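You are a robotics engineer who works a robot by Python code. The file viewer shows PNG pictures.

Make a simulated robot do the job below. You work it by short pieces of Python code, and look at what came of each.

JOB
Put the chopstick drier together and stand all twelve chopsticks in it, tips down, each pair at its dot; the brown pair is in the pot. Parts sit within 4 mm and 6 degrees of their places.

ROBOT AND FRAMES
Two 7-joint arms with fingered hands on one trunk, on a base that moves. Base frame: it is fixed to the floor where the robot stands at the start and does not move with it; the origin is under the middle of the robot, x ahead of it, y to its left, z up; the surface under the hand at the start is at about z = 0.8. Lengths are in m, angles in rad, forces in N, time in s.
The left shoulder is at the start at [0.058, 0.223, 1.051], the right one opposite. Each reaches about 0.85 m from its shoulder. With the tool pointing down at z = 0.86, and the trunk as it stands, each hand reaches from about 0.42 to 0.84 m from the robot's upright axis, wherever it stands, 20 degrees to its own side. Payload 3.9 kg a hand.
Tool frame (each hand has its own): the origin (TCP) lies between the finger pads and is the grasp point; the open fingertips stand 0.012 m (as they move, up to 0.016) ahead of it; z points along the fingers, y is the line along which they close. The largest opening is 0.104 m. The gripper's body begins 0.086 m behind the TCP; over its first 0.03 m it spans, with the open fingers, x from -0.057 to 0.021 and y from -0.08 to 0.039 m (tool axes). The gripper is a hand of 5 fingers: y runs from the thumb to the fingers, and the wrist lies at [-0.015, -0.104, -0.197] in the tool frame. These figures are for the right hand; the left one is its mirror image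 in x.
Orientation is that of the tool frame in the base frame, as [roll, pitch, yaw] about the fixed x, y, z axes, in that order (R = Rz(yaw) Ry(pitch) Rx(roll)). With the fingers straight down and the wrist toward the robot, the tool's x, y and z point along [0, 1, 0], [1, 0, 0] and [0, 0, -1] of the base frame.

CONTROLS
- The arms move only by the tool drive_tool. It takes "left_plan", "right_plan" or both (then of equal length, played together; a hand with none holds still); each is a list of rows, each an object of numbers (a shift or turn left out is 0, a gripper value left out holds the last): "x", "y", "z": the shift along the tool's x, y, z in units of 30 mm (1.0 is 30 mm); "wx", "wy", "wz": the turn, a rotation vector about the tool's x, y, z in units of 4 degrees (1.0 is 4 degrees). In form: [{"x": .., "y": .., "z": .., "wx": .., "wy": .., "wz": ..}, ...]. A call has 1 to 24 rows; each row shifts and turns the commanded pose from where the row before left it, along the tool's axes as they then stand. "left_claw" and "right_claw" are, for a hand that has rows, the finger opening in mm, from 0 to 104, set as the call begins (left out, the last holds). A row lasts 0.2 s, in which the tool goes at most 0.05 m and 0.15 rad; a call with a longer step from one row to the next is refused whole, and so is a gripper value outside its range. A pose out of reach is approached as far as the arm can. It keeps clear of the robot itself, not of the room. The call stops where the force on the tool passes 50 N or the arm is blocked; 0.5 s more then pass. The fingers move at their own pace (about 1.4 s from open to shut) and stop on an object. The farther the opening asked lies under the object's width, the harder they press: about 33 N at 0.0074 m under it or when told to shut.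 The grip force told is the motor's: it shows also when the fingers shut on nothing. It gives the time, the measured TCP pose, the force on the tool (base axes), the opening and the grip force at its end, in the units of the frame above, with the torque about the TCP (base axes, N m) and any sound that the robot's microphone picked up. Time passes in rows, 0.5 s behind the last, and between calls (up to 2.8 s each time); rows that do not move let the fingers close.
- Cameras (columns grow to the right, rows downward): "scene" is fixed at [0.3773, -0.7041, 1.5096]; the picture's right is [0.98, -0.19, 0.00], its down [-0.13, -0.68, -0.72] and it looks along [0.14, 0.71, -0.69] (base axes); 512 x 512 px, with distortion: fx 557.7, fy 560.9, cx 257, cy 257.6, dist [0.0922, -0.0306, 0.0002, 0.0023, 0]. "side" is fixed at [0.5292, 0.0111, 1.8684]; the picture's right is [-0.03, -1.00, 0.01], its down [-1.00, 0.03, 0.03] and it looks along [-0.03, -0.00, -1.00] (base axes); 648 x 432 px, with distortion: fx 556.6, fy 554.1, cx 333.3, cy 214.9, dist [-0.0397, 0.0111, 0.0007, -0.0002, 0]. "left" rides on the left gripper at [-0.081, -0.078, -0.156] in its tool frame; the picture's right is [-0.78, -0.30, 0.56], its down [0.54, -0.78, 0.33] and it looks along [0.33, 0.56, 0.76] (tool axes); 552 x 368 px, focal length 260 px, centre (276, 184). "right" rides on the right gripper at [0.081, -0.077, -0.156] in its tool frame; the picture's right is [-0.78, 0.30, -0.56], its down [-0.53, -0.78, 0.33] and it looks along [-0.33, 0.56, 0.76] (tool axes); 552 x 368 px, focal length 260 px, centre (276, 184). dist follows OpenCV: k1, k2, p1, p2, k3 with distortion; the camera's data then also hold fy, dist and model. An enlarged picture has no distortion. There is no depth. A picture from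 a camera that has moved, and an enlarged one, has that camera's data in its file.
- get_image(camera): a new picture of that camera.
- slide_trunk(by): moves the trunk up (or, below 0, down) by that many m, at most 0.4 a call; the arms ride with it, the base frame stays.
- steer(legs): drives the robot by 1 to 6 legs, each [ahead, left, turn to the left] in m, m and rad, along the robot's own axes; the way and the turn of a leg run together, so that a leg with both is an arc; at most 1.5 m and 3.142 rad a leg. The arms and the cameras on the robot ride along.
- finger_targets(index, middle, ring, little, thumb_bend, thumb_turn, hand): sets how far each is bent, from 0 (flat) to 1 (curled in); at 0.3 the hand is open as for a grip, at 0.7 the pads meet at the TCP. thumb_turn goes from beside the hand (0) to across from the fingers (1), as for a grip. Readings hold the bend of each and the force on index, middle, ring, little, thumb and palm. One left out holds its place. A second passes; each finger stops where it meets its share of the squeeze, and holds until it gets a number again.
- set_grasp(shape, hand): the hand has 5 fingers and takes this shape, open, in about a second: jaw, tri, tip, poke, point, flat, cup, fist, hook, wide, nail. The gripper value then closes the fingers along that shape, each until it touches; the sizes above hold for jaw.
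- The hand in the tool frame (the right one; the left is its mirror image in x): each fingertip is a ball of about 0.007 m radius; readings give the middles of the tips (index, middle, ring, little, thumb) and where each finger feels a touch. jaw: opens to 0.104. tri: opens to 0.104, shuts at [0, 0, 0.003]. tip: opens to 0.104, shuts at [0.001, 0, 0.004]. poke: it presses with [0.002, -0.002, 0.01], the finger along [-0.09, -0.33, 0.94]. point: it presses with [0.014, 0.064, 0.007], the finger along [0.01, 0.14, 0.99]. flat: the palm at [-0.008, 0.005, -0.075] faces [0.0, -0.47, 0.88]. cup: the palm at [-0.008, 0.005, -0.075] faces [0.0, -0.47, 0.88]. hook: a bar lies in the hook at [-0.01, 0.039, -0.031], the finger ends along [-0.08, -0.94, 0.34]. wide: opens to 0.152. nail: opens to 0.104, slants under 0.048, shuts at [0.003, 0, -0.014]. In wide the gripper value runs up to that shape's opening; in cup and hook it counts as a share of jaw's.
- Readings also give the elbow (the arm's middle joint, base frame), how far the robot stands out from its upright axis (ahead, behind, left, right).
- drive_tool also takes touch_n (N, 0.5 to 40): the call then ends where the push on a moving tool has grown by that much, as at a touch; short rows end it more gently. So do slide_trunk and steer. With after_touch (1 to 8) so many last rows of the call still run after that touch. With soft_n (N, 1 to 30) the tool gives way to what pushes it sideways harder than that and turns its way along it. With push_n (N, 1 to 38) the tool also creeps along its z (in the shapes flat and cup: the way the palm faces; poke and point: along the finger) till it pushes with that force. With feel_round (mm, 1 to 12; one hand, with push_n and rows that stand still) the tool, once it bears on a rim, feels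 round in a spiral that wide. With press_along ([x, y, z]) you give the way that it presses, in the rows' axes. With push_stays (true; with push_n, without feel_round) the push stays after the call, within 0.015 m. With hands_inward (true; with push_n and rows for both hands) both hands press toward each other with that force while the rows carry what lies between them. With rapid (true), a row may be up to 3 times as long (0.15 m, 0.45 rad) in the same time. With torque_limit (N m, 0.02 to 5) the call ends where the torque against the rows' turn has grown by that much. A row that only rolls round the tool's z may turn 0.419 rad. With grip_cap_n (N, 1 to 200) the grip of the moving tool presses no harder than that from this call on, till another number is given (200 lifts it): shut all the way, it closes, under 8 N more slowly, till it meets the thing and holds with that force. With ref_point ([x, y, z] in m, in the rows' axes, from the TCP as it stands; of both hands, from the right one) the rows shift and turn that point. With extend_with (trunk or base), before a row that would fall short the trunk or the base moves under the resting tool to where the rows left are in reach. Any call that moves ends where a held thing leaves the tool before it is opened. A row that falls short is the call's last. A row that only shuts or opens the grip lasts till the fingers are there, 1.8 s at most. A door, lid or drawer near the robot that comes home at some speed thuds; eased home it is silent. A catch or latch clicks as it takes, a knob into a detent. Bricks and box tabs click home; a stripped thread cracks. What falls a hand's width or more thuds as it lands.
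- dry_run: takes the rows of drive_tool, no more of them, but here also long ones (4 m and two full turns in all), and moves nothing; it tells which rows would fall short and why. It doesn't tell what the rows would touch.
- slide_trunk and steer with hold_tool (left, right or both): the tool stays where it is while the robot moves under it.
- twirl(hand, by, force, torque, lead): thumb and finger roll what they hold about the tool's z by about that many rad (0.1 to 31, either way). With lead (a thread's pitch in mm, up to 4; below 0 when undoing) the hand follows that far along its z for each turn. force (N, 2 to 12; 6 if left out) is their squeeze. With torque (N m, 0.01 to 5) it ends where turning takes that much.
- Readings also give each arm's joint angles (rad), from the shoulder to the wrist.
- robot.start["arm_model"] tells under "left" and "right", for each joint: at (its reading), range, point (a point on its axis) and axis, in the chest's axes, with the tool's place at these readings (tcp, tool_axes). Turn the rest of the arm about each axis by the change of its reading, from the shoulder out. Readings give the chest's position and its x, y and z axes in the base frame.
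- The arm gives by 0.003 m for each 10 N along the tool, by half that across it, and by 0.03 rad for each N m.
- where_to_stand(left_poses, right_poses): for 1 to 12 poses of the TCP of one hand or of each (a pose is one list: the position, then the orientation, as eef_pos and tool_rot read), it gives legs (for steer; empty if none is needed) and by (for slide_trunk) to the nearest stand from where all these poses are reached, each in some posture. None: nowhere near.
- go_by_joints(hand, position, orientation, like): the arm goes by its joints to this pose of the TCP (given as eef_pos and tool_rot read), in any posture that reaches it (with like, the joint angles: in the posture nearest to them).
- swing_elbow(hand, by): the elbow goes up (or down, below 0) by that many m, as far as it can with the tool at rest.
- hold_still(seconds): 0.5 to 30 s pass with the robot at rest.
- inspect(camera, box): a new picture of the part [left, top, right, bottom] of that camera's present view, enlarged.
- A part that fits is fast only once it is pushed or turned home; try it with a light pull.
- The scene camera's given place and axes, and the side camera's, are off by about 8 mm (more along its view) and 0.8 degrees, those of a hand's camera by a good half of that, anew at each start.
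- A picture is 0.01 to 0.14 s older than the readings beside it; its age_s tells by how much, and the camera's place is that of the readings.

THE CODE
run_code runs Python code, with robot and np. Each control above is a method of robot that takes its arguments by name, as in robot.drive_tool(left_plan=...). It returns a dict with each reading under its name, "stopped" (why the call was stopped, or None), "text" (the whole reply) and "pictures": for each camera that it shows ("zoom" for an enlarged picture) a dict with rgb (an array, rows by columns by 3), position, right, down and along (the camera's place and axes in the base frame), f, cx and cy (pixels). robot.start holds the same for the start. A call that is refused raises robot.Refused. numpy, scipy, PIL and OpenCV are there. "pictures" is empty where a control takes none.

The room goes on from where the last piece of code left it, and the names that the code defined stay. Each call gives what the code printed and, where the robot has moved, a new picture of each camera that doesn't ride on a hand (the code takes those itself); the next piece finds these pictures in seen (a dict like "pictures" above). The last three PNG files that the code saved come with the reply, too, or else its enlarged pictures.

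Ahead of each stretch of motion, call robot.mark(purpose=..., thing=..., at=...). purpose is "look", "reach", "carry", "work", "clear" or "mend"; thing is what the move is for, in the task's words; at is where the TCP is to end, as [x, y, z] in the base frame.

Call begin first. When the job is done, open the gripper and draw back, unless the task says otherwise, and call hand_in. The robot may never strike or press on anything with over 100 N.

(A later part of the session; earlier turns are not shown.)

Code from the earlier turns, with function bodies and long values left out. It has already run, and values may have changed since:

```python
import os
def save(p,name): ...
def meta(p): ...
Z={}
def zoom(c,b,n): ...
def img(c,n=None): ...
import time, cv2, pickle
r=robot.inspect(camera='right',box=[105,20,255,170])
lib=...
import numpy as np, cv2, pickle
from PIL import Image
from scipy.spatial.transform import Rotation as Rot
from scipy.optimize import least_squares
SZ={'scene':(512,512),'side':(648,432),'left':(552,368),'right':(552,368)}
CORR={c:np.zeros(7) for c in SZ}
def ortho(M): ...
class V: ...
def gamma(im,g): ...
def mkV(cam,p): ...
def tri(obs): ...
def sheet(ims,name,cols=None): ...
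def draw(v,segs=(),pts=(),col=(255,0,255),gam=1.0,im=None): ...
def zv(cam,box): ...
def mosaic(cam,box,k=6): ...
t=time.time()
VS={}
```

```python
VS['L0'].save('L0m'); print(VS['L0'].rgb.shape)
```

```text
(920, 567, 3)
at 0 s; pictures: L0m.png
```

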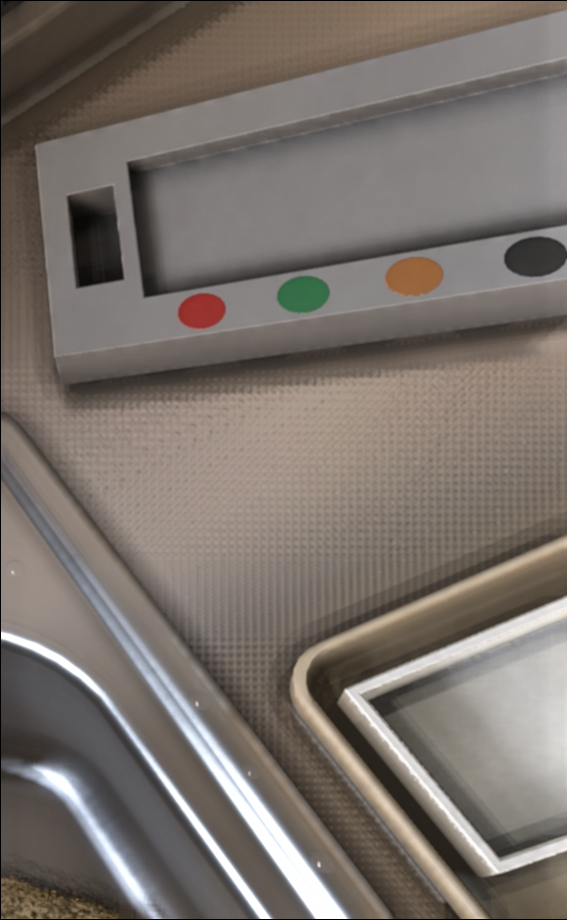

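```python
PT={
'B1':dict(side0=(90,358),scene0=(1687,30),R0=(477,44),L0=(56,357)),
'B2':dict(side0=(229,85),scene0=(2002,92),R0=(692,35),L0=(36,146)),
'B3':dict(side0=(887,425),scene0=(1897,690),R0=(969,463)),
'B4':dict(side0=(747,697),scene0=(1525,602),R0=(799,537)),
'BC1':dict(side0=(202,350),scene0=(1729,104),R0=(563,104),L0=(144,297)),
'BC2':dict(side0=(287,181),scene0=(1928,144),R0=(692,93),L0=(128,162)),
'BC3':dict(side0=(775,433),scene0=(1842,585),R0=(904,420)),
'BC4':dict(side0=(690,602),scene0=(1617,533),R0=(795,461)),
'BL1':dict(side0=(155,294),scene0=(1769,66),R0=(555,59),L0=(77,288)),
'BL2':dict(side0=(216,176),scene0=(1908,93),R0=(646,54),L0=(67,195)),
'BL3':dict(side0=(259,198),scene0=(1902,126),R0=(666,83),L0=(115,185)),
'BL4':dict(side0=(198,317),scene0=(1761,98),R0=(574,90),L0=(124,280)),
'BR1':dict(side0=(718,585),scene0=(1644,555),R0=(820,466)),
'BR2':dict(side0=(779,466),scene0=(1804,592),R0=(896,437)),
'BR3':dict(side0=(823,488),scene0=(1797,637),R0=(915,466)),
'BR4':dict(side0=(762,607),scene0=(1634,599),R0=(840,496)),
'D0':dict(side0=(233,400),scene0=(1688,132),R0=(562,139),L0=(202,310)),
'D1':dict(side0=(313,441),scene0=(1670,196),R0=(601,198),L0=(303,294)),
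'D2':dict(side0=(393,482),scene0=(1652,263),R0=(640,258),L0=(414,275)),
'D3':dict(side0=(472,523),scene0=(1633,331),R0=(678,317),L0=(535,256)),
'D4':dict(side0=(551,564),scene0=(1613,403),R0=(716,375)),
'D5':dict(side0=(631,605),scene0=(1593,479),R0=(755,434)),
'T1':dict(side0=(99,988),R0=(40,346),L0=(490,875)),
'T2':dict(side0=(99,812),R0=(195,243),L0=(342,690)),
'T3':dict(side0=(636,813),scene0=(1357,517),R0=(670,552)),
'T4':dict(side0=(635,989),scene0=(1150,540),R0=(581,667)),
'G1':dict(side0=(695,977),scene0=(1178,575),R0=(638,677)),
'G2':dict(side0=(696,826),scene0=(1358,552),R0=(714,578)),
'G3':dict(side0=(1213,828),scene0=(1515,1101),R0=(1056,802)),
'G4':dict(scene0=(1307,1133),R0=(1016,903)),
'A1':dict(side0=(807,1085),scene0=(1073,629),R0=(685,786)),
'A2':dict(side0=(847,1086),scene0=(1079,666),R0=(717,806)),
'A3':dict(side0=(801,1837),scene0=(106,760)),
'A4':dict(side0=(838,1837),scene0=(105,801)),
'P1':dict(side0=(924,1236),scene0=(903,777),R0=(709,978)),
'P2':dict(side0=(968,1236),scene0=(909,820),R0=(745,994)),
'P3':dict(side0=(919,1640),scene0=(369,852)),
'P4':dict(side0=(963,1640),scene0=(372,898)),
'P5':dict(side0=(1041,1237),scene0=(922,905),R0=(808,1029)),
'P6':dict(side0=(1085,1237),scene0=(928,951),R0=(843,1046)),
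'P7':dict(side0=(1036,1641),scene0=(370,986)),
'P8':dict(side0=(1080,1641),scene0=(373,1035)),
}
names=list(PT); cams=['side','scene','right','left']
X0=np.array([tri([(VS[v],uv) for v,uv in PT[n].items()])[0] for n in names])
SIG={'side':[.01]*3+[.006,.006,.012,.003],'scene':[.01]*3+[.006,.006,.012,.003],'right':[.005]*3+[.003,.003,.005,.002],'left':[.005]*3+[.003,.003,.005,.002]}
def res(x):
    C={c:x[7*i:7*i+7] for i,c in enumerate(cams)}; X=x[28:].reshape(-1,3); r=[]
    for n,P in zip(names,X):
        for v,uv in PT[n].items(): r+=list(VS[v].proj(P,C[VS[v].cam])-uv)
    for g in 'BDTGAP':
        z=np.array([P[2] for n,P in zip(names,X) if n[0]==g]); r+=list((z-z.mean())/0.0002)
    for c in cams: r+=list(C[c]/SIG[c])
    return np.array(r)
s=least_squares(res,np.r_[np.zeros(28),X0.ravel()],x_scale=0.001)
print(np.sqrt(np.mean(s.fun**2)),abs(s.fun).max())
for i,c in enumerate(cams): CORR[c]=s.x[7*i:7*i+7]; print(c,CORR[c])
XP=dict(zip(names,s.x[28:].reshape(-1,3)))
for n in names: print(n,XP[n])
d=lambda a,b: round(np.linalg.norm(XP[a]-XP[b])*1000,1)
for a,b in [('B1','B2'),('B2','B3'),('BC1','BC2'),('BC2','BC3'),('BL1','BL2'),('BL2','BL3'),('BR1','BR2'),('BR2','BR3'),('BL1','BR1'),('D0','D5'),('T1','T2'),('T2','T3'),('G1','G2'),('G2','G3'),('A1','A2'),('A1','A3'),('P1','P2'),('P1','P3'),('P1','P5')]: print(a,b,d(a,b))
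```

```text
0.556994054106998 2.3410041483568875
side [-0.0002 -0.0065 -0.0065 -0.0015  0.0067  0.002   0.    ]
scene [-0.0007 -0.0054  0.0021  0.001   0.0017 -0.0106  0.0007]
right [-0.0034 -0.0063  0.0031 -0.002  -0.0012 -0.0045  0.0002]
left [-0.0006 -0.0036  0.0003  0.0015 -0.0027  0.0025  0.0008]
B1 [0.6965 0.0058 0.8267]
B2 [ 0.7798 -0.0394  0.8266]
B3 [ 0.6698 -0.242   0.8267]
B4 [ 0.5862 -0.1967  0.8267]
BC1 [ 0.6982 -0.0288  0.8268]
BC2 [ 0.7498 -0.0567  0.8268]
BC3 [ 0.6681 -0.2072  0.8267]
BC4 [ 0.6162 -0.1794  0.8267]
BL1 [ 0.7157 -0.0148  0.8268]
BL2 [ 0.752  -0.0344  0.8267]
BL3 [ 0.7448 -0.0478  0.8268]
BL4 [ 0.7084 -0.0278  0.8268]
BR1 [ 0.6211 -0.1882  0.8268]
BR2 [ 0.6576 -0.208   0.8268]
BR3 [ 0.6507 -0.2215  0.8268]
BR4 [ 0.614  -0.2016  0.8268]
D0 [ 0.6822 -0.0383  0.8275]
D1 [ 0.6689 -0.0628  0.8275]
D2 [ 0.6556 -0.0875  0.8275]
D3 [ 0.6423 -0.1117  0.8275]
D4 [ 0.6288 -0.1361  0.8275]
D5 [ 0.6155 -0.1609  0.8274]
T1 [0.5003 0.0083 0.8274]
T2 [0.5553 0.0065 0.8275]
T3 [ 0.5506 -0.1612  0.8274]
T4 [ 0.4956 -0.1594  0.8277]
G1 [ 0.4991 -0.177   0.835 ]
G2 [ 0.5462 -0.1787  0.835 ]
G3 [ 0.5415 -0.3389  0.835 ]
G4 [ 0.4942 -0.3376  0.8351]
A1 [ 0.4662 -0.2067  0.8582]
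A2 [ 0.4655 -0.2184  0.8583]
A3 [ 0.2352 -0.2004  0.8583]
A4 [ 0.235  -0.2119  0.8582]
P1 [ 0.4189 -0.2417  0.8579]
P2 [ 0.4186 -0.2542  0.858 ]
P3 [ 0.295  -0.2379  0.8578]
P4 [ 0.2951 -0.251   0.858 ]
P5 [ 0.4178 -0.277   0.8578]
P6 [ 0.4174 -0.2898  0.858 ]
P7 [ 0.2938 -0.2738  0.8578]
P8 [ 0.2939 -0.2868  0.858 ]
B1 B2 94.8
B2 B3 230.5
BC1 BC2 58.6
BC2 BC3 171.3
BL1 BL2 41.2
BL2 BL3 15.3
BR1 BR2 41.5
BR2 BR3 15.2
BL1 BR1 197.6
D0 D5 139.6
T1 T2 55.0
T2 T3 167.8
G1 G2 47.1
G2 G3 160.2
A1 A2 11.7
A1 A3 231.1
P1 P2 12.5
P1 P3 123.9
P1 P5 35.4
at 0 s; pictures: none, as the robot has not moved
```

```python
sd,sc,r0=VS['side0'],VS['scene0'],VS['R0']
a=sc.crop((300,1000),1000,1000,2.5); a.save('a',0.8)
b=sc.crop((950,900),1000,1000,2.2); b.save('b',0.8)
c=sd.crop((930,1680),1000,1000,2.8); c.save('c',0.8)
```

```text
at 0 s; pictures: a.png, b.png, c.png
```

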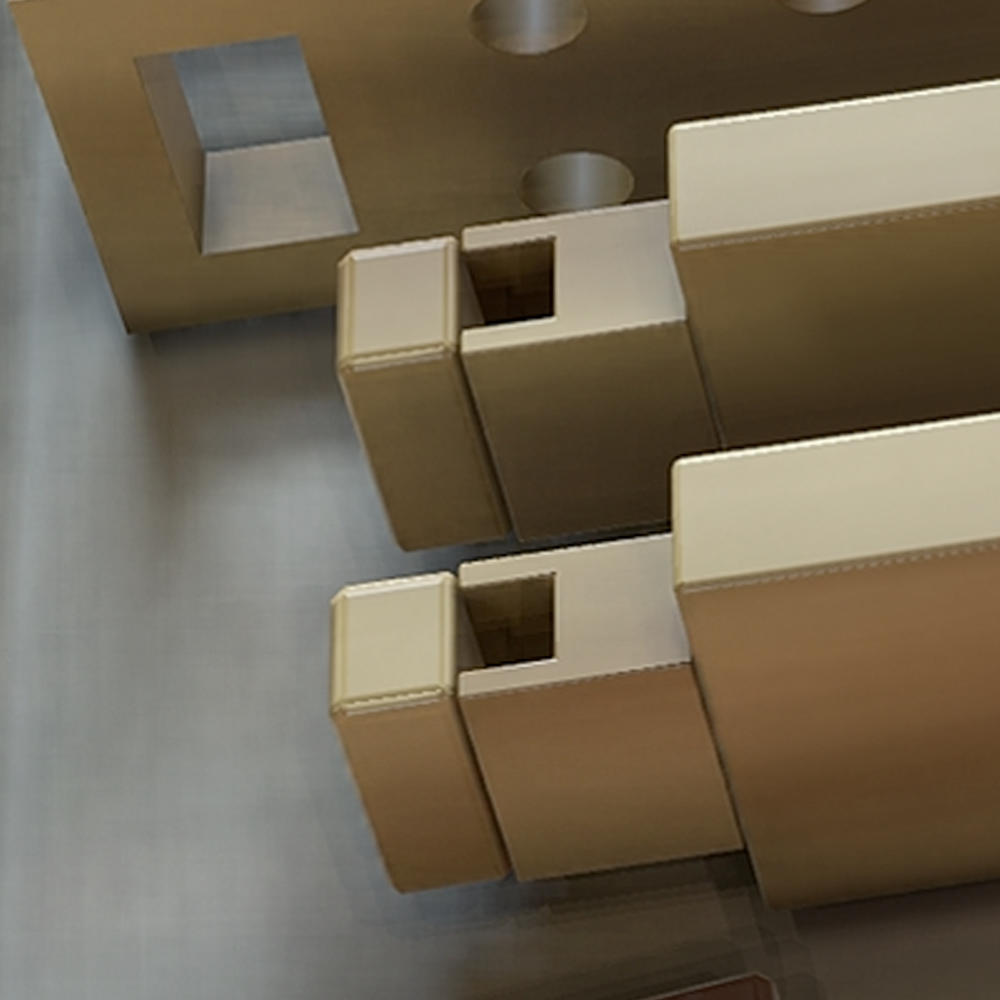

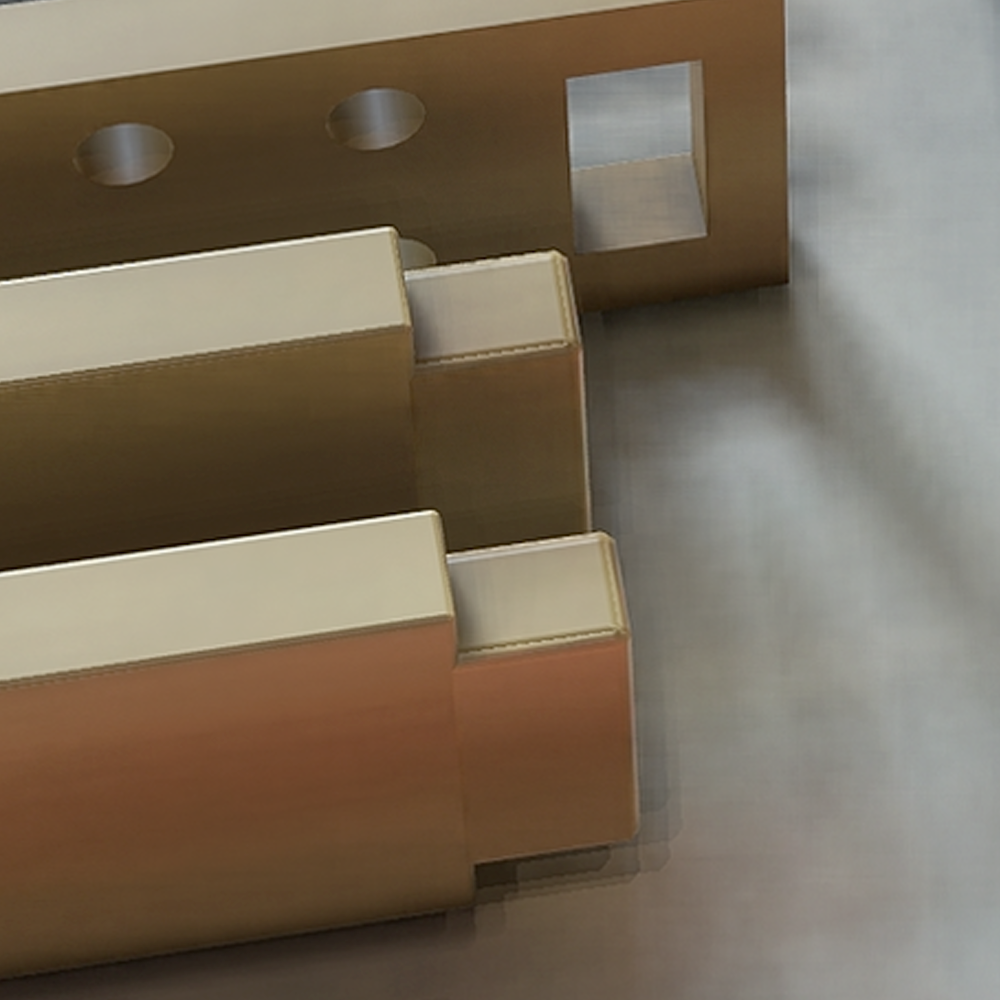

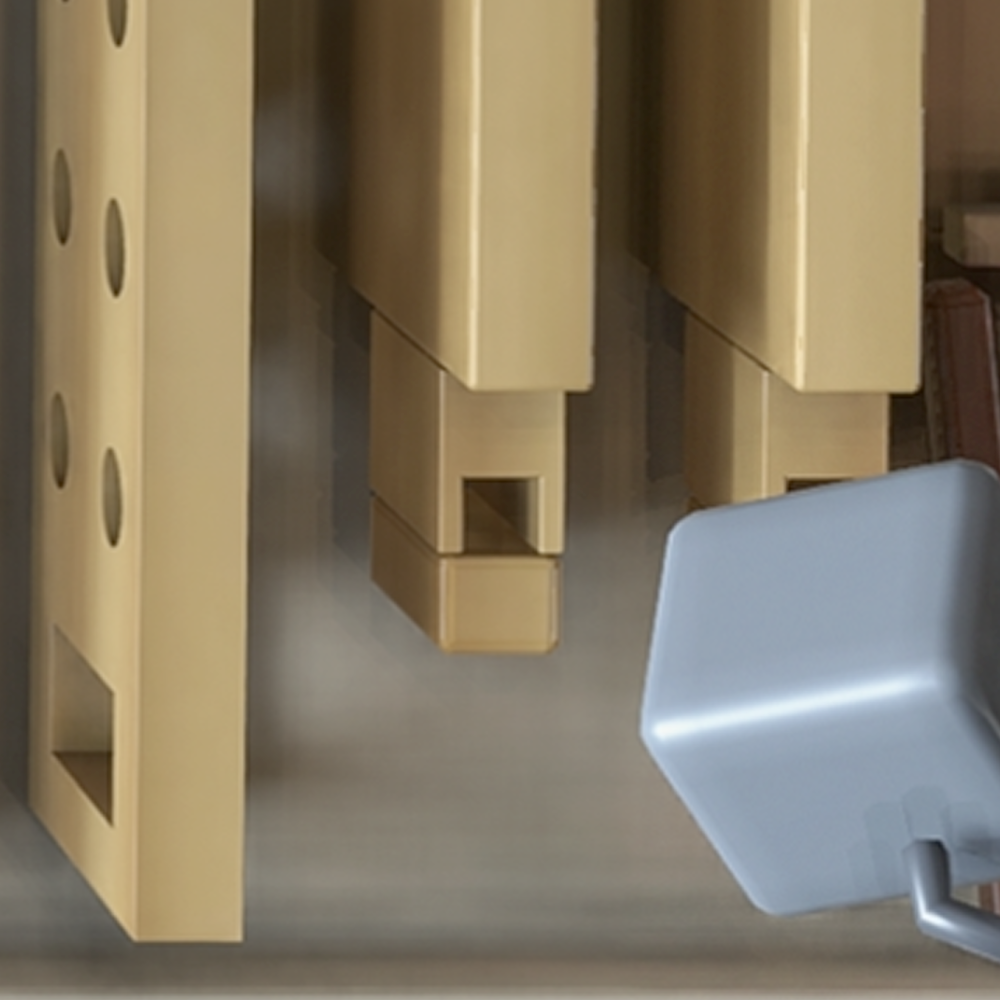

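```python
yaw_t=np.arctan2(*(XP['A1']-XP['A3']+XP['A2']-XP['A4'])[[1,0]]); print('tray yaw',np.degrees(yaw_t))
ux=np.array([np.cos(yaw_t),np.sin(yaw_t),0]); uy=np.array([-ux[1],ux[0],0]); uz=np.array([0,0,1.])
def loc(P,o): return np.round(np.array([(P-o)@ux,(P-o)@uy,(P-o)[2]])*1000,1)
o=XP['A4']
print('bar face')
for n,v,uv in [('botnear',a,(128,333)),('m1',a,(135,58)),('m2',a,(299,37)),('m3',a,(358,233)),('m4',a,(202,255)),('hole up',a,(528,17)),('hl',a,(471,20)),('hr',a,(586,14)),('hole lo',a,(577,184)),('botfar',b,(789,283)),('m1',b,(567,79)),('m2',b,(702,60)),('m3',b,(708,236)),('hole',b,(376,119)),('hole',b,(124,154)),('hl',b,(74,158)),('hr',b,(174,150))]:
    print(n,loc(v.onplane(uv,o,uy),o))
print('bar other face')
o3=XP['A3']
for n,v,uv in [('bot',c,(30,803)),('m',c,(113,690)),('m',c,(112,825)),('m',c,(52,752)),('m',c,(53,622)),('h',c,(112,497)),('h',c,(59,440)),('h',c,(115,247)),('h',c,(62,197))]: print(n,loc(v.onplane(uv,o3,uy),o))
print('post2 face')
o=XP['P8']+(-0.0005)*uy
for n,v,uv in [('sh top',a,(679,593)),('sh bot',a,(768,908)),('ten top',a,(692,664)),('ten bot',a,(744,850)),('t',a,(459,696)),('t',a,(519,880)),('end',a,(333,714)),('end',a,(398,892)),('sh',b,(454,622)),('shb',b,(475,905)),('ten',b,(456,667)),('tenb',b,(473,864)),('end',b,(631,640)),('endb',b,(640,836))]:
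    print(n,loc(v.onplane(uv,o,uy),o))
print('post1 hole')
o=XP['P4']
for ua,uc in [((555,236),(463,479)),((555,316),(539,477)),((463,351),(563,553)),((463,229),(438,552)),((338,265),(440,652))]:
    X,e=tri([(a,ua),(c,uc)]); print(loc(X,o),e)
# heights
def zdown(v,uv,P):
    p,d=v.ray(uv); t=((P[:2]-p[:2])@d[:2])/(d[:2]@d[:2]); return p[2]+t*d[2]
print('base bottom',zdown(sc,(1517,662),XP['B4']),zdown(sc,(1881,750),XP['B3']),zdown(r0,(472,94),XP['B1']))
print('recess floor',zdown(sc,(1727,122),XP['BC1']),zdown(sc,(1922,161),XP['BC2']),zdown(r0,(690,108),XP['BC2']))
print('tray bottom',zdown(sc,(1150,602),XP['T4']),zdown(r0,(572,686),XP['T4']),zdown(r0,(54,392),XP['T1']))
print('grid bottom',zdown(r0,(622,705),XP['G1']),zdown(r0,(981,916),XP['G4']))
# pegs
print('peg1',tri([(sd,(938,708)),(sc,(1580,876)),(r0,(908,657))]),tri([(sd,(1121,554)),(sc,(1840,1040)),(r0,(1054,641))]))
print('peg2',tri([(sd,(1095,1607)),(sc,(410,1207))]),tri([(sd,(1116,1828)),(sc,(75,1291))]))
print('rests',tri([(sd,(1124,1245)),(sc,(920,1178)),(r0,(853,1106))]),tri([(sd,(1122,1383)),(sc,(729,1208)),(r0,(792,1239))]),tri([(sd,(1120,1586)),(sc,(438,1252))]))
tips_sd=[(144,1064),(206,1064),(269,1064),(332,1064),(395,1065),(458,1065),(520,1065),(584,1065),(647,1065),(709,1066)]
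tips_r=[(26,450),(100,492),(171,532),(240,571),(306,608),(370,644),(430,678),(490,712),(547,744),(602,775)]
ends_sd=[(141,1813),(203,1813),(265,1813),(327,1813),(390,1813),(452,1814),(515,1814),(577,1814),(640,1814),(703,1814)]
ends_sc=[(154,279),(152,329),(149,380),(146,434),(143,488),(140,545),(137,603),(134,663),(131,725),None]
for i in range(10):
    print(i,tri([(sd,tips_sd[i]),(r0,tips_r[i])]), tri([(sd,ends_sd[i]),(sc,ends_sc[i])]) if ends_sc[i] else None)
```

```text
tray yaw -1.58922689859982
bar face
botnear [ -0.1   0.  -55.3]
m1 [  9.1   0.  -11.3]
m2 [ 24.3   0.  -11.5]
m3 [ 24.    0.  -44.1]
m4 [  9.1   0.  -44.1]
hole up [ 45.4  -0.  -13.4]
hl [ 40.2   0.  -12.6]
hr [ 50.7   0.  -14.2]
hole lo [ 45.5  -0.  -41.2]
botfar [230.7   0.  -55.5]
m1 [206.2   0.  -11.3]
m2 [221.3   0.  -11.2]
m3 [221.5  -0.  -44.2]
hole [184.9   0.  -13.7]
hole [157.   -0.  -13.7]
hl [151.5   0.  -13.2]
hr [162.5   0.  -14.2]
bar other face
bot [ -0.2  11.6 -57.7]
m [ 24.   11.6 -13.9]
m [  9.   11.6 -13.7]
m [  8.8  11.6 -45.8]
m [ 23.8  11.6 -45.9]
h [ 45.2  11.6 -15.4]
h [ 45.2  11.6 -43.6]
h [ 73.2  11.6 -15.1]
h [ 73.2  11.6 -43.3]
post2 face
sh top [-0.2 -0.   0.1]
sh bot [ -0.2  -0.  -54. ]
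ten top [ -0.8  -0.  -11.5]
ten bot [ -0.9   0.  -43.4]
t [-21.2  -0.  -11.1]
t [-21.1   0.  -42.8]
end [-32.2  -0.  -11. ]
end [-31.8  -0.  -41.7]
sh [123.6  -0.    0. ]
shb [123.7  -0.  -54.5]
ten [123.4   0.   -8.3]
tenb [123.8   0.  -46.3]
end [141.6  -0.   -8. ]
endb [141.7   0.  -45.8]
post1 hole
[-12.9  11.  -11.4] [0.0183 0.0183]
[-12.9   2.5 -11.8] [0.1334 0.1334]
[-21.2  -0.1 -11.4] [0.091 0.091]
[-21.3  13.5 -11.9] [0.149 0.149]
[-33.   12.8 -13.7] [0.2266 0.2266]
base bottom 0.8014540434866094 0.8013410951157027 0.8008459298957453
recess floor 0.8197600650155081 0.8199507952685309 0.8184096253549358
tray bottom 0.8029100984883676 0.806197209407474 0.8023281661059376
grid bottom 0.804125720178976 0.806181498725859
peg1 (array([ 0.5827, -0.2632,  0.8002]), array([0.0438, 0.7574, 0.7869])) (array([ 0.6297, -0.3214,  0.8041]), array([0.362 , 0.3326, 0.2623]))
peg2 (array([ 0.2948, -0.3047,  0.8147]), array([0.1845, 0.1845])) (array([ 0.2221, -0.3106,  0.8141]), array([1.0089, 1.0089]))
rests (array([ 0.4094, -0.3174,  0.8098]), array([0.3093, 0.2772, 0.2268])) (array([ 0.3654, -0.3161,  0.8095]), array([0.1119, 0.0397, 0.0914])) (array([ 0.3001, -0.3143,  0.8098]), array([0.0341, 0.0341]))
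0 (array([ 0.4755, -0.0055,  0.8168]), array([0.1888, 0.1888])) (array([0.2367, 0.0011, 0.8164]), array([0.3306, 0.3306]))
1 (array([ 0.4749, -0.0252,  0.8162]), array([0.1943, 0.1943])) (array([ 0.2362, -0.0187,  0.8163]), array([0.3547, 0.3547]))
2 (array([ 0.4744, -0.0451,  0.8163]), array([0.2832, 0.2832])) (array([ 0.2356, -0.0384,  0.8164]), array([0.246, 0.246]))
3 (array([ 0.4739, -0.065 ,  0.8159]), array([0.3011, 0.3011])) (array([ 0.2349, -0.0582,  0.8159]), array([0.1696, 0.1696]))
4 (array([ 0.4731, -0.085 ,  0.8162]), array([0.2238, 0.2238])) (array([ 0.2345, -0.0783,  0.8164]), array([0.0749, 0.0749]))
5 (array([ 0.4726, -0.105 ,  0.8159]), array([0.2071, 0.2071])) (array([ 0.2337, -0.0981,  0.8161]), array([0.1724, 0.1724]))
6 (array([ 0.4721, -0.1246,  0.8155]), array([0.2661, 0.2661])) (array([ 0.2332, -0.1182,  0.8165]), array([0.1084, 0.1084]))
7 (array([ 0.4716, -0.145 ,  0.815 ]), array([0.2755, 0.2755])) (array([ 0.2326, -0.138 ,  0.8164]), array([0.0653, 0.0653]))
8 (array([ 0.4711, -0.165 ,  0.8146]), array([0.2606, 0.2606])) (array([ 0.2322, -0.158 ,  0.8167]), array([0.0271, 0.0271]))
9 (array([ 0.4704, -0.1849,  0.8144]), array([0.0196, 0.0196])) None
at 0 s; pictures: none, as the robot has not moved
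```

```python
VS['side_pot']=mosaic('side',[100,120,208,250]); VS['scene_pot']=mosaic('scene',[195,135,305,245])
VS['L0pot']=zv('left',[240,260,380,368])
sheet([VS['side_pot'],VS['scene_pot']],'a'); VS['L0pot'].save('b')
print(VS['side_pot'].rgb.shape,VS['scene_pot'].rgb.shape)
m=mosaic('scene',[0,0,350,320],3); m.save('c',0.75); VS['scene_hands']=m
```

```text
(779, 648, 3) (661, 662, 3)
at 0 s; pictures: a.png, b.png, c.png
```

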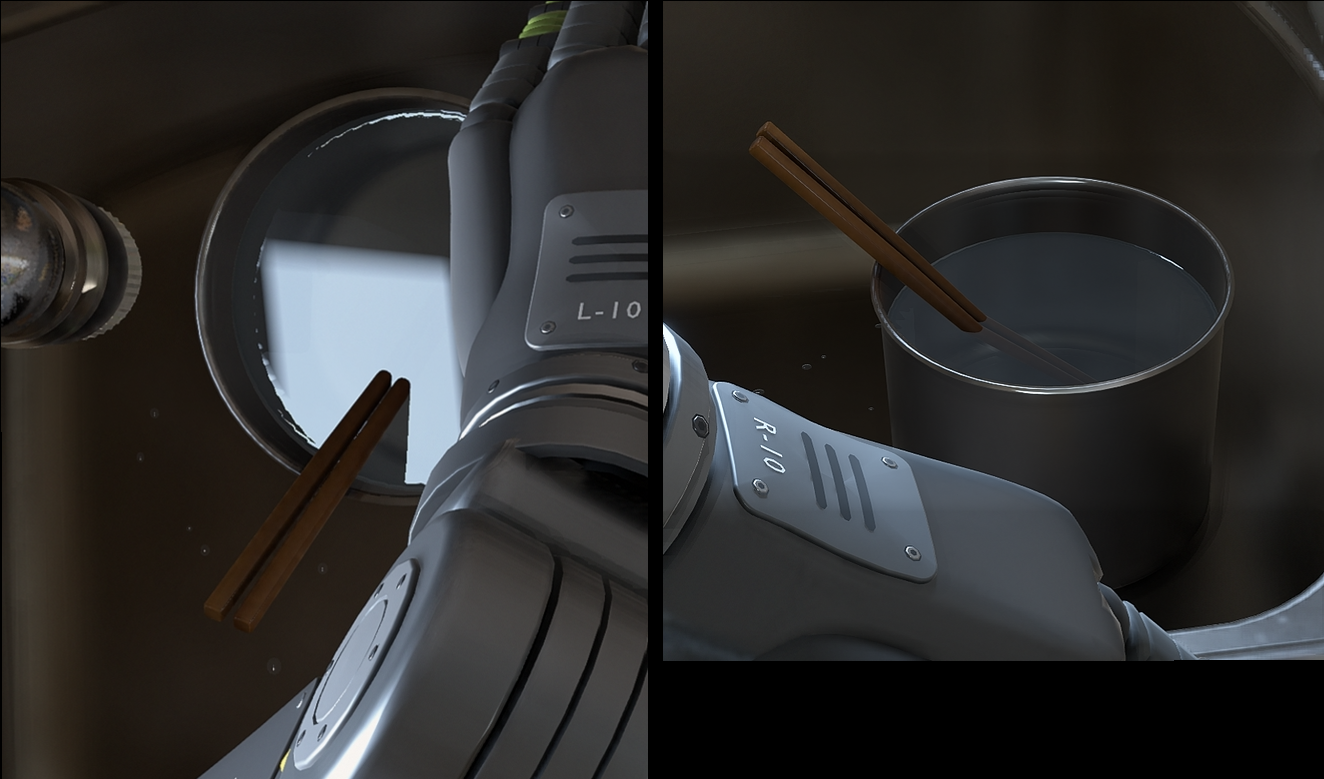

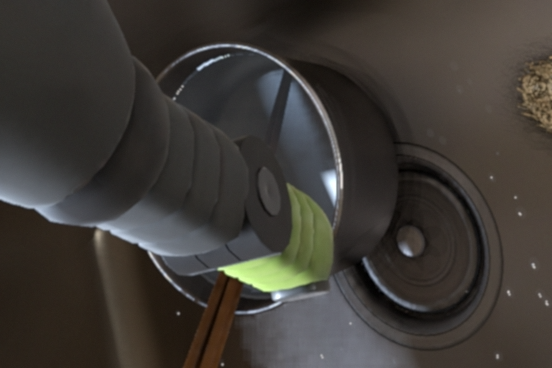

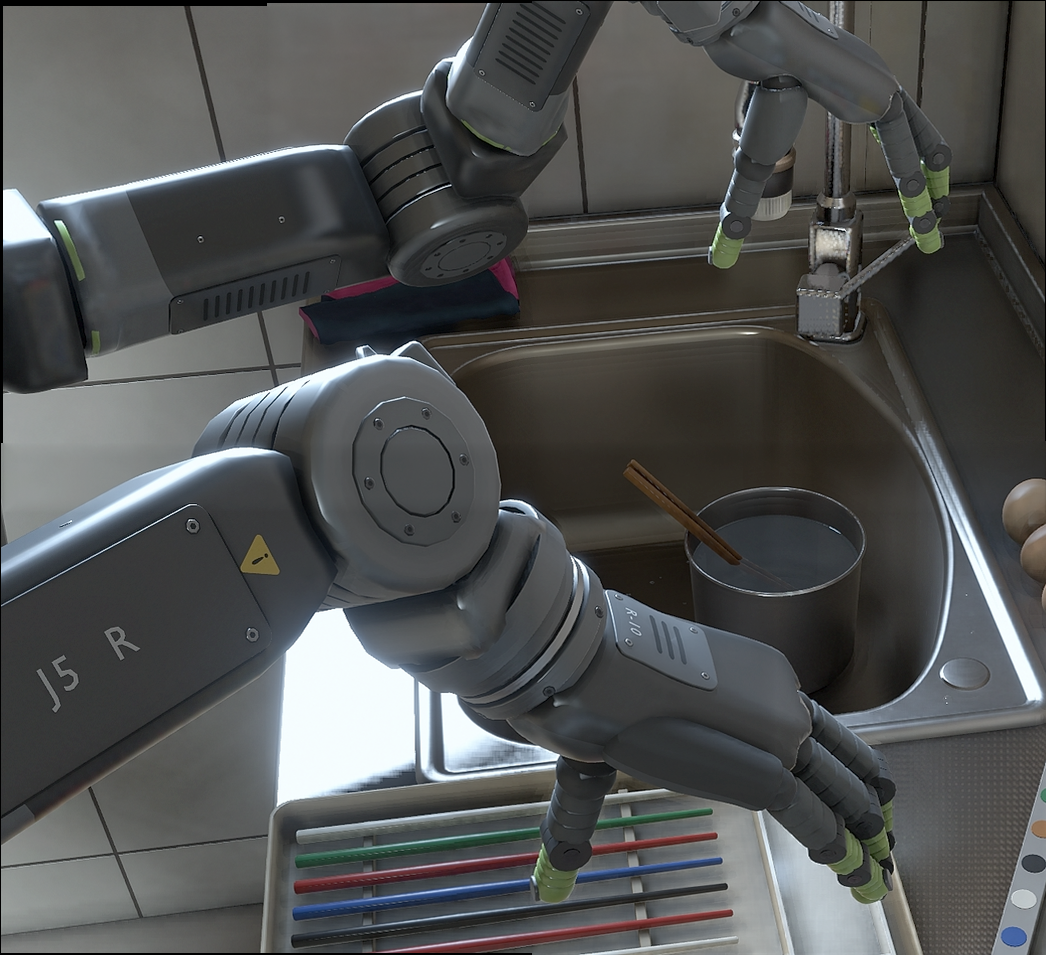

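```python
sp,cp=VS['side_pot'],VS['scene_pot']; o=648+14
print('brown A (left) top',tri([(sp,(213,613)),(cp,(765-o,127))]),'water',tri([(sp,(385,374)),(cp,(983-o,318))]))
print('brown B top',tri([(sp,(243,624)),(cp,(757-o,145))]),'water',tri([(sp,(403,381)),(cp,(977-o,328))]))
# pot rim fit
pts_s=[(196,300),(214,200),(280,124),(380,89),(460,93),(222,400),(290,470),(400,503)]
pts_c=[(871,287),(900,225),(970,188),(1055,177),(1150,192),(1215,232),(1234,277),(1200,345),(1130,383),(1050,393),(960,376),(890,330)]
def rr(x):
    return [np.linalg.norm(sp.onz(u,x[2])[:2]-x[:2])-x[3] for u in pts_s]+[np.linalg.norm(cp.onz((u[0]-o,u[1]),x[2])[:2]-x[:2])-x[3] for u in pts_c]
s=least_squares(rr,[.6,.35,.75,.06]); print('pot',s.x,s.fun)
full=mosaic('side',[0,0,648,432],2); VS['side_full']=full; full.save('a',0.75)
full2=mosaic('scene',[0,0,512,512],2); VS['scene_full']=full2; full2.save('b',0.75)
```

```text
brown A (left) top (array([0.483 , 0.4051, 0.7766]), array([0.7683, 0.7683])) water (array([0.5626, 0.3695, 0.6981]), array([0.169, 0.169]))
brown B top (array([0.4788, 0.396 , 0.7748]), array([0.5013, 0.5013])) water (array([0.5595, 0.3633, 0.6981]), array([0.3127, 0.3127]))
pot [0.5888 0.3548 0.7237 0.0721] [-0.0007  0.0005  0.0001 -0.0008  0.0005  0.0005  0.0002 -0.      0.0001  0.0004  0.     -0.0008  0.0002  0.0008 -0.0003 -0.0009  0.0007  0.0006 -0.0005
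 -0.0006]
at 0 s; pictures: a.png, b.png
```

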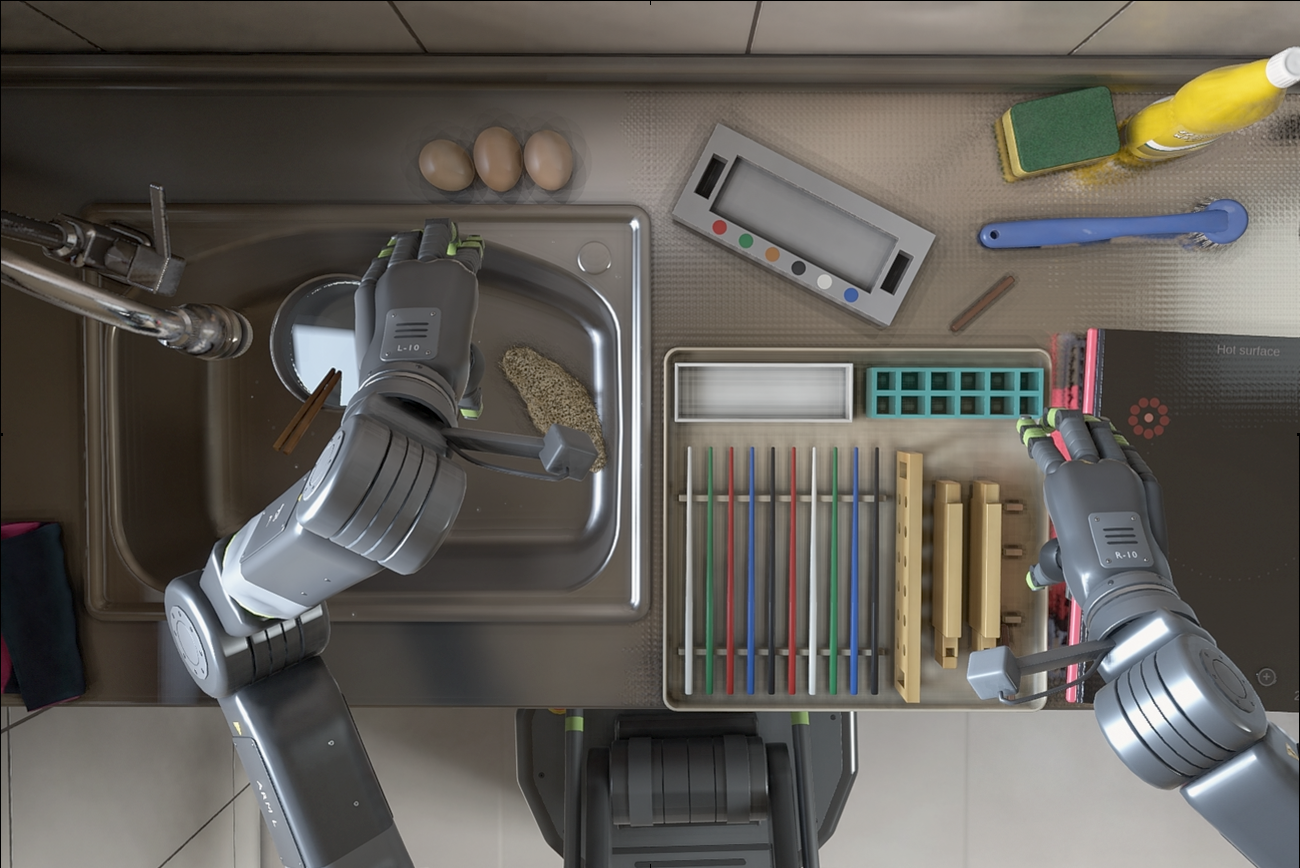

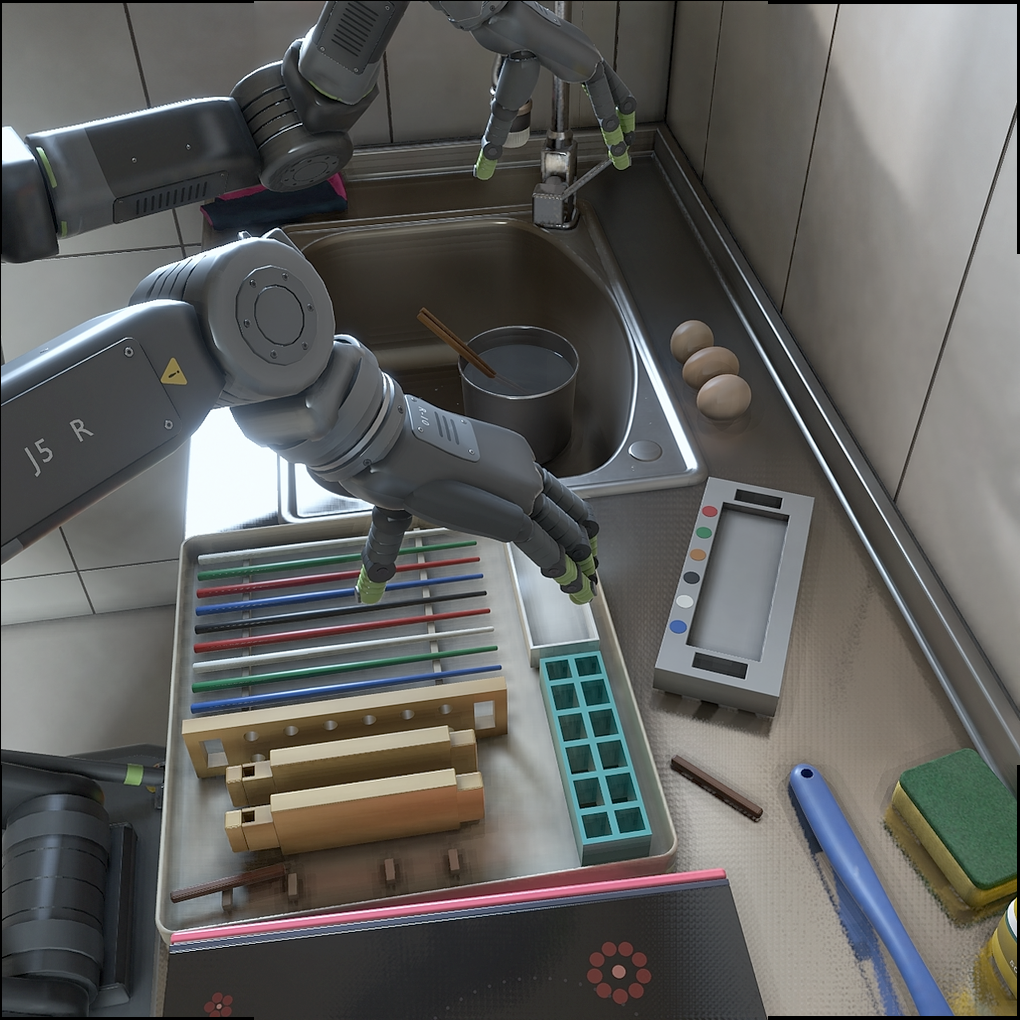

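```python
lib2 = r'''
AM=robot.start['arm_model']
def skew(a): return np.array([[0,-a[2],a[1]],[a[2],0,-a[0]],[-a[1],a[0],0]])
ARM={}
for h in AM:
    m=AM[h]; ax=np.array(m['axis']); ax/=np.linalg.norm(ax,axis=1)[:,None]
    ARM[h]=dict(q0=np.array(m['at']),lim=np.array(m['range']),p=np.array(m['point']),ax=ax,K=[skew(a) for a in ax],tcp=np.array(m['tcp']),R=ortho(np.array(m['tool_axes']).T))
def T_(R,p):
    T=np.eye(4); T[:3,:3]=R; T[:3,3]=p; return T
def inv(T): return T_(T[:3,:3].T,-T[:3,:3].T@T[:3,3])
def ap(T,P): return np.asarray(P,float)@T[:3,:3].T+T[:3,3]
def Rv(v): return Rot.from_rotvec(np.asarray(v,float)).as_matrix()
def rv(R): return Rot.from_matrix(R).as_rotvec()
def unit(v): v=np.asarray(v,float); return v/np.linalg.norm(v)
def Rzy(z,y):
    z=unit(z); y=np.asarray(y,float); y=unit(y-z*(y@z)); return np.array([np.cross(y,z),y,z]).T
def fk(h,q):
    A=ARM[h]; R=np.eye(3); t=np.zeros(3); P=np.zeros((7,3)); W=np.zeros((7,3))
    for i in range(7):
        P[i]=R@A['p'][i]+t; W[i]=R@A['ax'][i]
        d=q[i]-A['q0'][i]; K=A['K'][i]; Ri=np.eye(3)+np.sin(d)*K+(1-np.cos(d))*K@K
        t=t+R@(A['p'][i]-Ri@A['p'][i]); R=R@Ri
    return R@A['tcp']+t,R@A['R'],P,W
def rvf(R):
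    w=np.array([R[2,1]-R[1,2],R[0,2]-R[2,0],R[1,0]-R[0,1]])/2; s=np.linalg.norm(w); c=(np.trace(R)-1)/2
    if s<1e-6: return w if c>0 else rv(R)
    return w/s*np.arctan2(s,c)
def ik(h,T,q,it=60,cen=0.3):
    """T in chest frame; nullspace pulls off the limits"""
    A=ARM[h]; lo,hi=A['lim'].T; q=np.array(q,float); mid=(lo+hi)/2; hw=(hi-lo)/2
    for k in range(it):
        p,R,P,W=fk(h,q); e=np.r_[T[:3,3]-p,0.25*rvf(T[:3,:3]@R.T)]
        J=np.vstack([np.cross(W,p-P).T,0.25*W.T])
        g=-((q-mid)/hw)**7*cen*(k<it-6)
        free=np.ones(7)
        for _ in range(3):
            Jf=J*free; Ji=Jf.T@np.linalg.inv(Jf@Jf.T+3e-5*np.eye(6))
            dq=Ji@e+(np.eye(7)-Ji@Jf)@(g*free)
            bad=((q>=hi-1e-6)&(dq>0))|((q<=lo+1e-6)&(dq<0))
            if not bad.any(): break
            free[bad]=0
        n=abs(dq).max()
        if n>0.35: dq*=0.35/n
        q=np.clip(q+dq,lo,hi)
        if n<2e-3 and np.linalg.norm(e)<3e-4: break
    p,R,P,W=fk(h,q); e=np.r_[T[:3,3]-p,0.25*rvf(T[:3,:3]@R.T)]
    return q,np.linalg.norm(e),P
def chestT(r): return T_(ortho(np.array(r['chest axes']).T),r['chest position'])
def toolT(r,h): return T_(Rot.from_euler('xyz',r[h+'_tool_rot']).as_matrix(),r[h+'_eef_pos'])
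def pose6(T): return [float(x) for x in np.r_[T[:3,3],Rot.from_matrix(T[:3,:3]).as_euler('xyz')]]
def row(Ta,Tb):
    D=inv(Ta)@Tb; s=D[:3,3]/0.03; w=np.degrees(rv(D[:3,:3]))/4
    return dict(x=float(s[0]),y=float(s[1]),z=float(s[2]),wx=float(w[0]),wy=float(w[1]),wz=float(w[2]))
'''
open('lib2.py','w').write(lib2); exec(lib2)
S=robot.start; C0=chestT(S)
for h in ['left','right']:
    p,R,P,W=fk(h,S[h+'_joint angles']); print(h,ap(C0,p),S[h+'_eef_pos'],ap(C0,P[3]),S[h+'_elbow'], ap(inv(T_(R,p)),P[4:]))
    print(np.linalg.norm(P[3]-P[1]),np.linalg.norm(P[5]-P[3]))
sf,cf=VS['side_full'],VS['scene_full']
print('spout',tri([(sf,(232,332)),(cf,(516,138))]))
print('tap base',tri([(sf,(160,272)),(cf,(552,195))]))
print('wall',sf.onz((650,55),0.83),sf.onz((650,90),0.8), 'sink', sf.onz((90,210),0.8),sf.onz((645,615),0.8),sf.onz((120,560),0.8),sf.onz((610,300),0.8),sf.onz((400,590),0.8),sf.onz((400,230),0.8))
print('hob corner',tri([(sf,(1090,329)),(cf,(724,872))]),tri([(sf,(1068,699)),(cf,(172,936))]))
print('sponge',tri([(sf,(1008,107)),(cf,(900,772))]),'bottle top',sf.onz((1283,66),1.0))
print('brush',tri([(sf,(993,235)),(cf,(806,773))]))
# tray rim by fitting a straight line seen in 2 views
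def line2(v1,a1,b1,v2,a2,b2):
    pl=[]
    for v,a,b in [(v1,a1,b1),(v2,a2,b2)]:
        p,d1=v.ray(a); _,d2=v.ray(b); pl.append((p,unit(np.cross(d1,d2))))
    return v1.onplane(a1,*pl[1]),v1.onplane(b1,*pl[1])
print('far rim',line2(sd,(200,768),(1100,771),r0,(330,292),(900,659)))
print('right rim',line2(sd,(1232,850),(1220,1800),sc,(400,1345),(1400,1183)))
a=zv('right',[200,260,300,340]); b=zv('right',[260,130,370,205]); c=sc.crop((680,340),500,400,2); d=sc.crop((1290,340),500,400,2)
sheet([a,b,gamma(c.rgb,.7),gamma(d.rgb,.7)],'a',2)
e=sc.crop((1710,960),900,600,2.8); f=r0.crop((980,650),900,400,5); sheet([gamma(e.rgb,.6),gamma(f.rgb,.6)],'b',1)
```

```text
left [0.5785 0.1562 1.0764] [0.5819, 0.1568, 1.0741] [0.3649 0.3373 1.0446] [0.366, 0.3387, 1.0438] [[ 0.1331 -0.1663 -0.0407]
 [ 0.0151 -0.1044 -0.1973]
 [ 0.0151 -0.0713 -0.1534]]
0.3281875206483513 0.3030688717096652
right [ 0.4352 -0.2652  1.0383] [0.4365, -0.2647, 1.0355] [ 0.1058 -0.4831  1.246 ] [0.1071, -0.4826, 1.244] [[-0.16   -0.2493 -0.2132]
 [-0.0149 -0.1044 -0.1972]
 [-0.015  -0.0713 -0.1533]]
0.3281617442356268 0.30310290588706035
spout (array([0.5849, 0.3558, 0.9996]), array([1.9058, 1.9058]))
tap base (array([0.65  , 0.4703, 0.8699]), array([2.1667, 2.1667]))
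wall [0.8432 0.0227 0.83  ] [0.8192 0.0239 0.8   ] sink [0.718  0.5681 0.8   ] [0.3109 0.0418 0.8   ] [0.3777 0.5532 0.8   ] [0.6187 0.0678 0.8   ] [0.3414 0.2806 0.8   ] [0.6913 0.269  0.8   ]
hob corner (array([ 0.577 , -0.3798,  0.8443]), array([0.3446, 0.3446])) (array([ 0.2294, -0.3546,  0.8446]), array([1.0195, 1.0195]))
sponge (array([ 0.769 , -0.3104,  0.8028]), array([24.7149, 24.7149])) bottle top [ 0.7696 -0.4731  1.    ]
brush (array([ 0.6706, -0.3007,  0.8117]), array([0.2249, 0.2249]))
far rim (array([ 0.5684, -0.0253,  0.8241]), array([ 0.5601, -0.3048,  0.8325]))
right rim (array([ 0.5346, -0.3483,  0.8245]), array([ 0.2339, -0.3408,  0.8234]))
at 0 s; pictures: a.png, b.png
```

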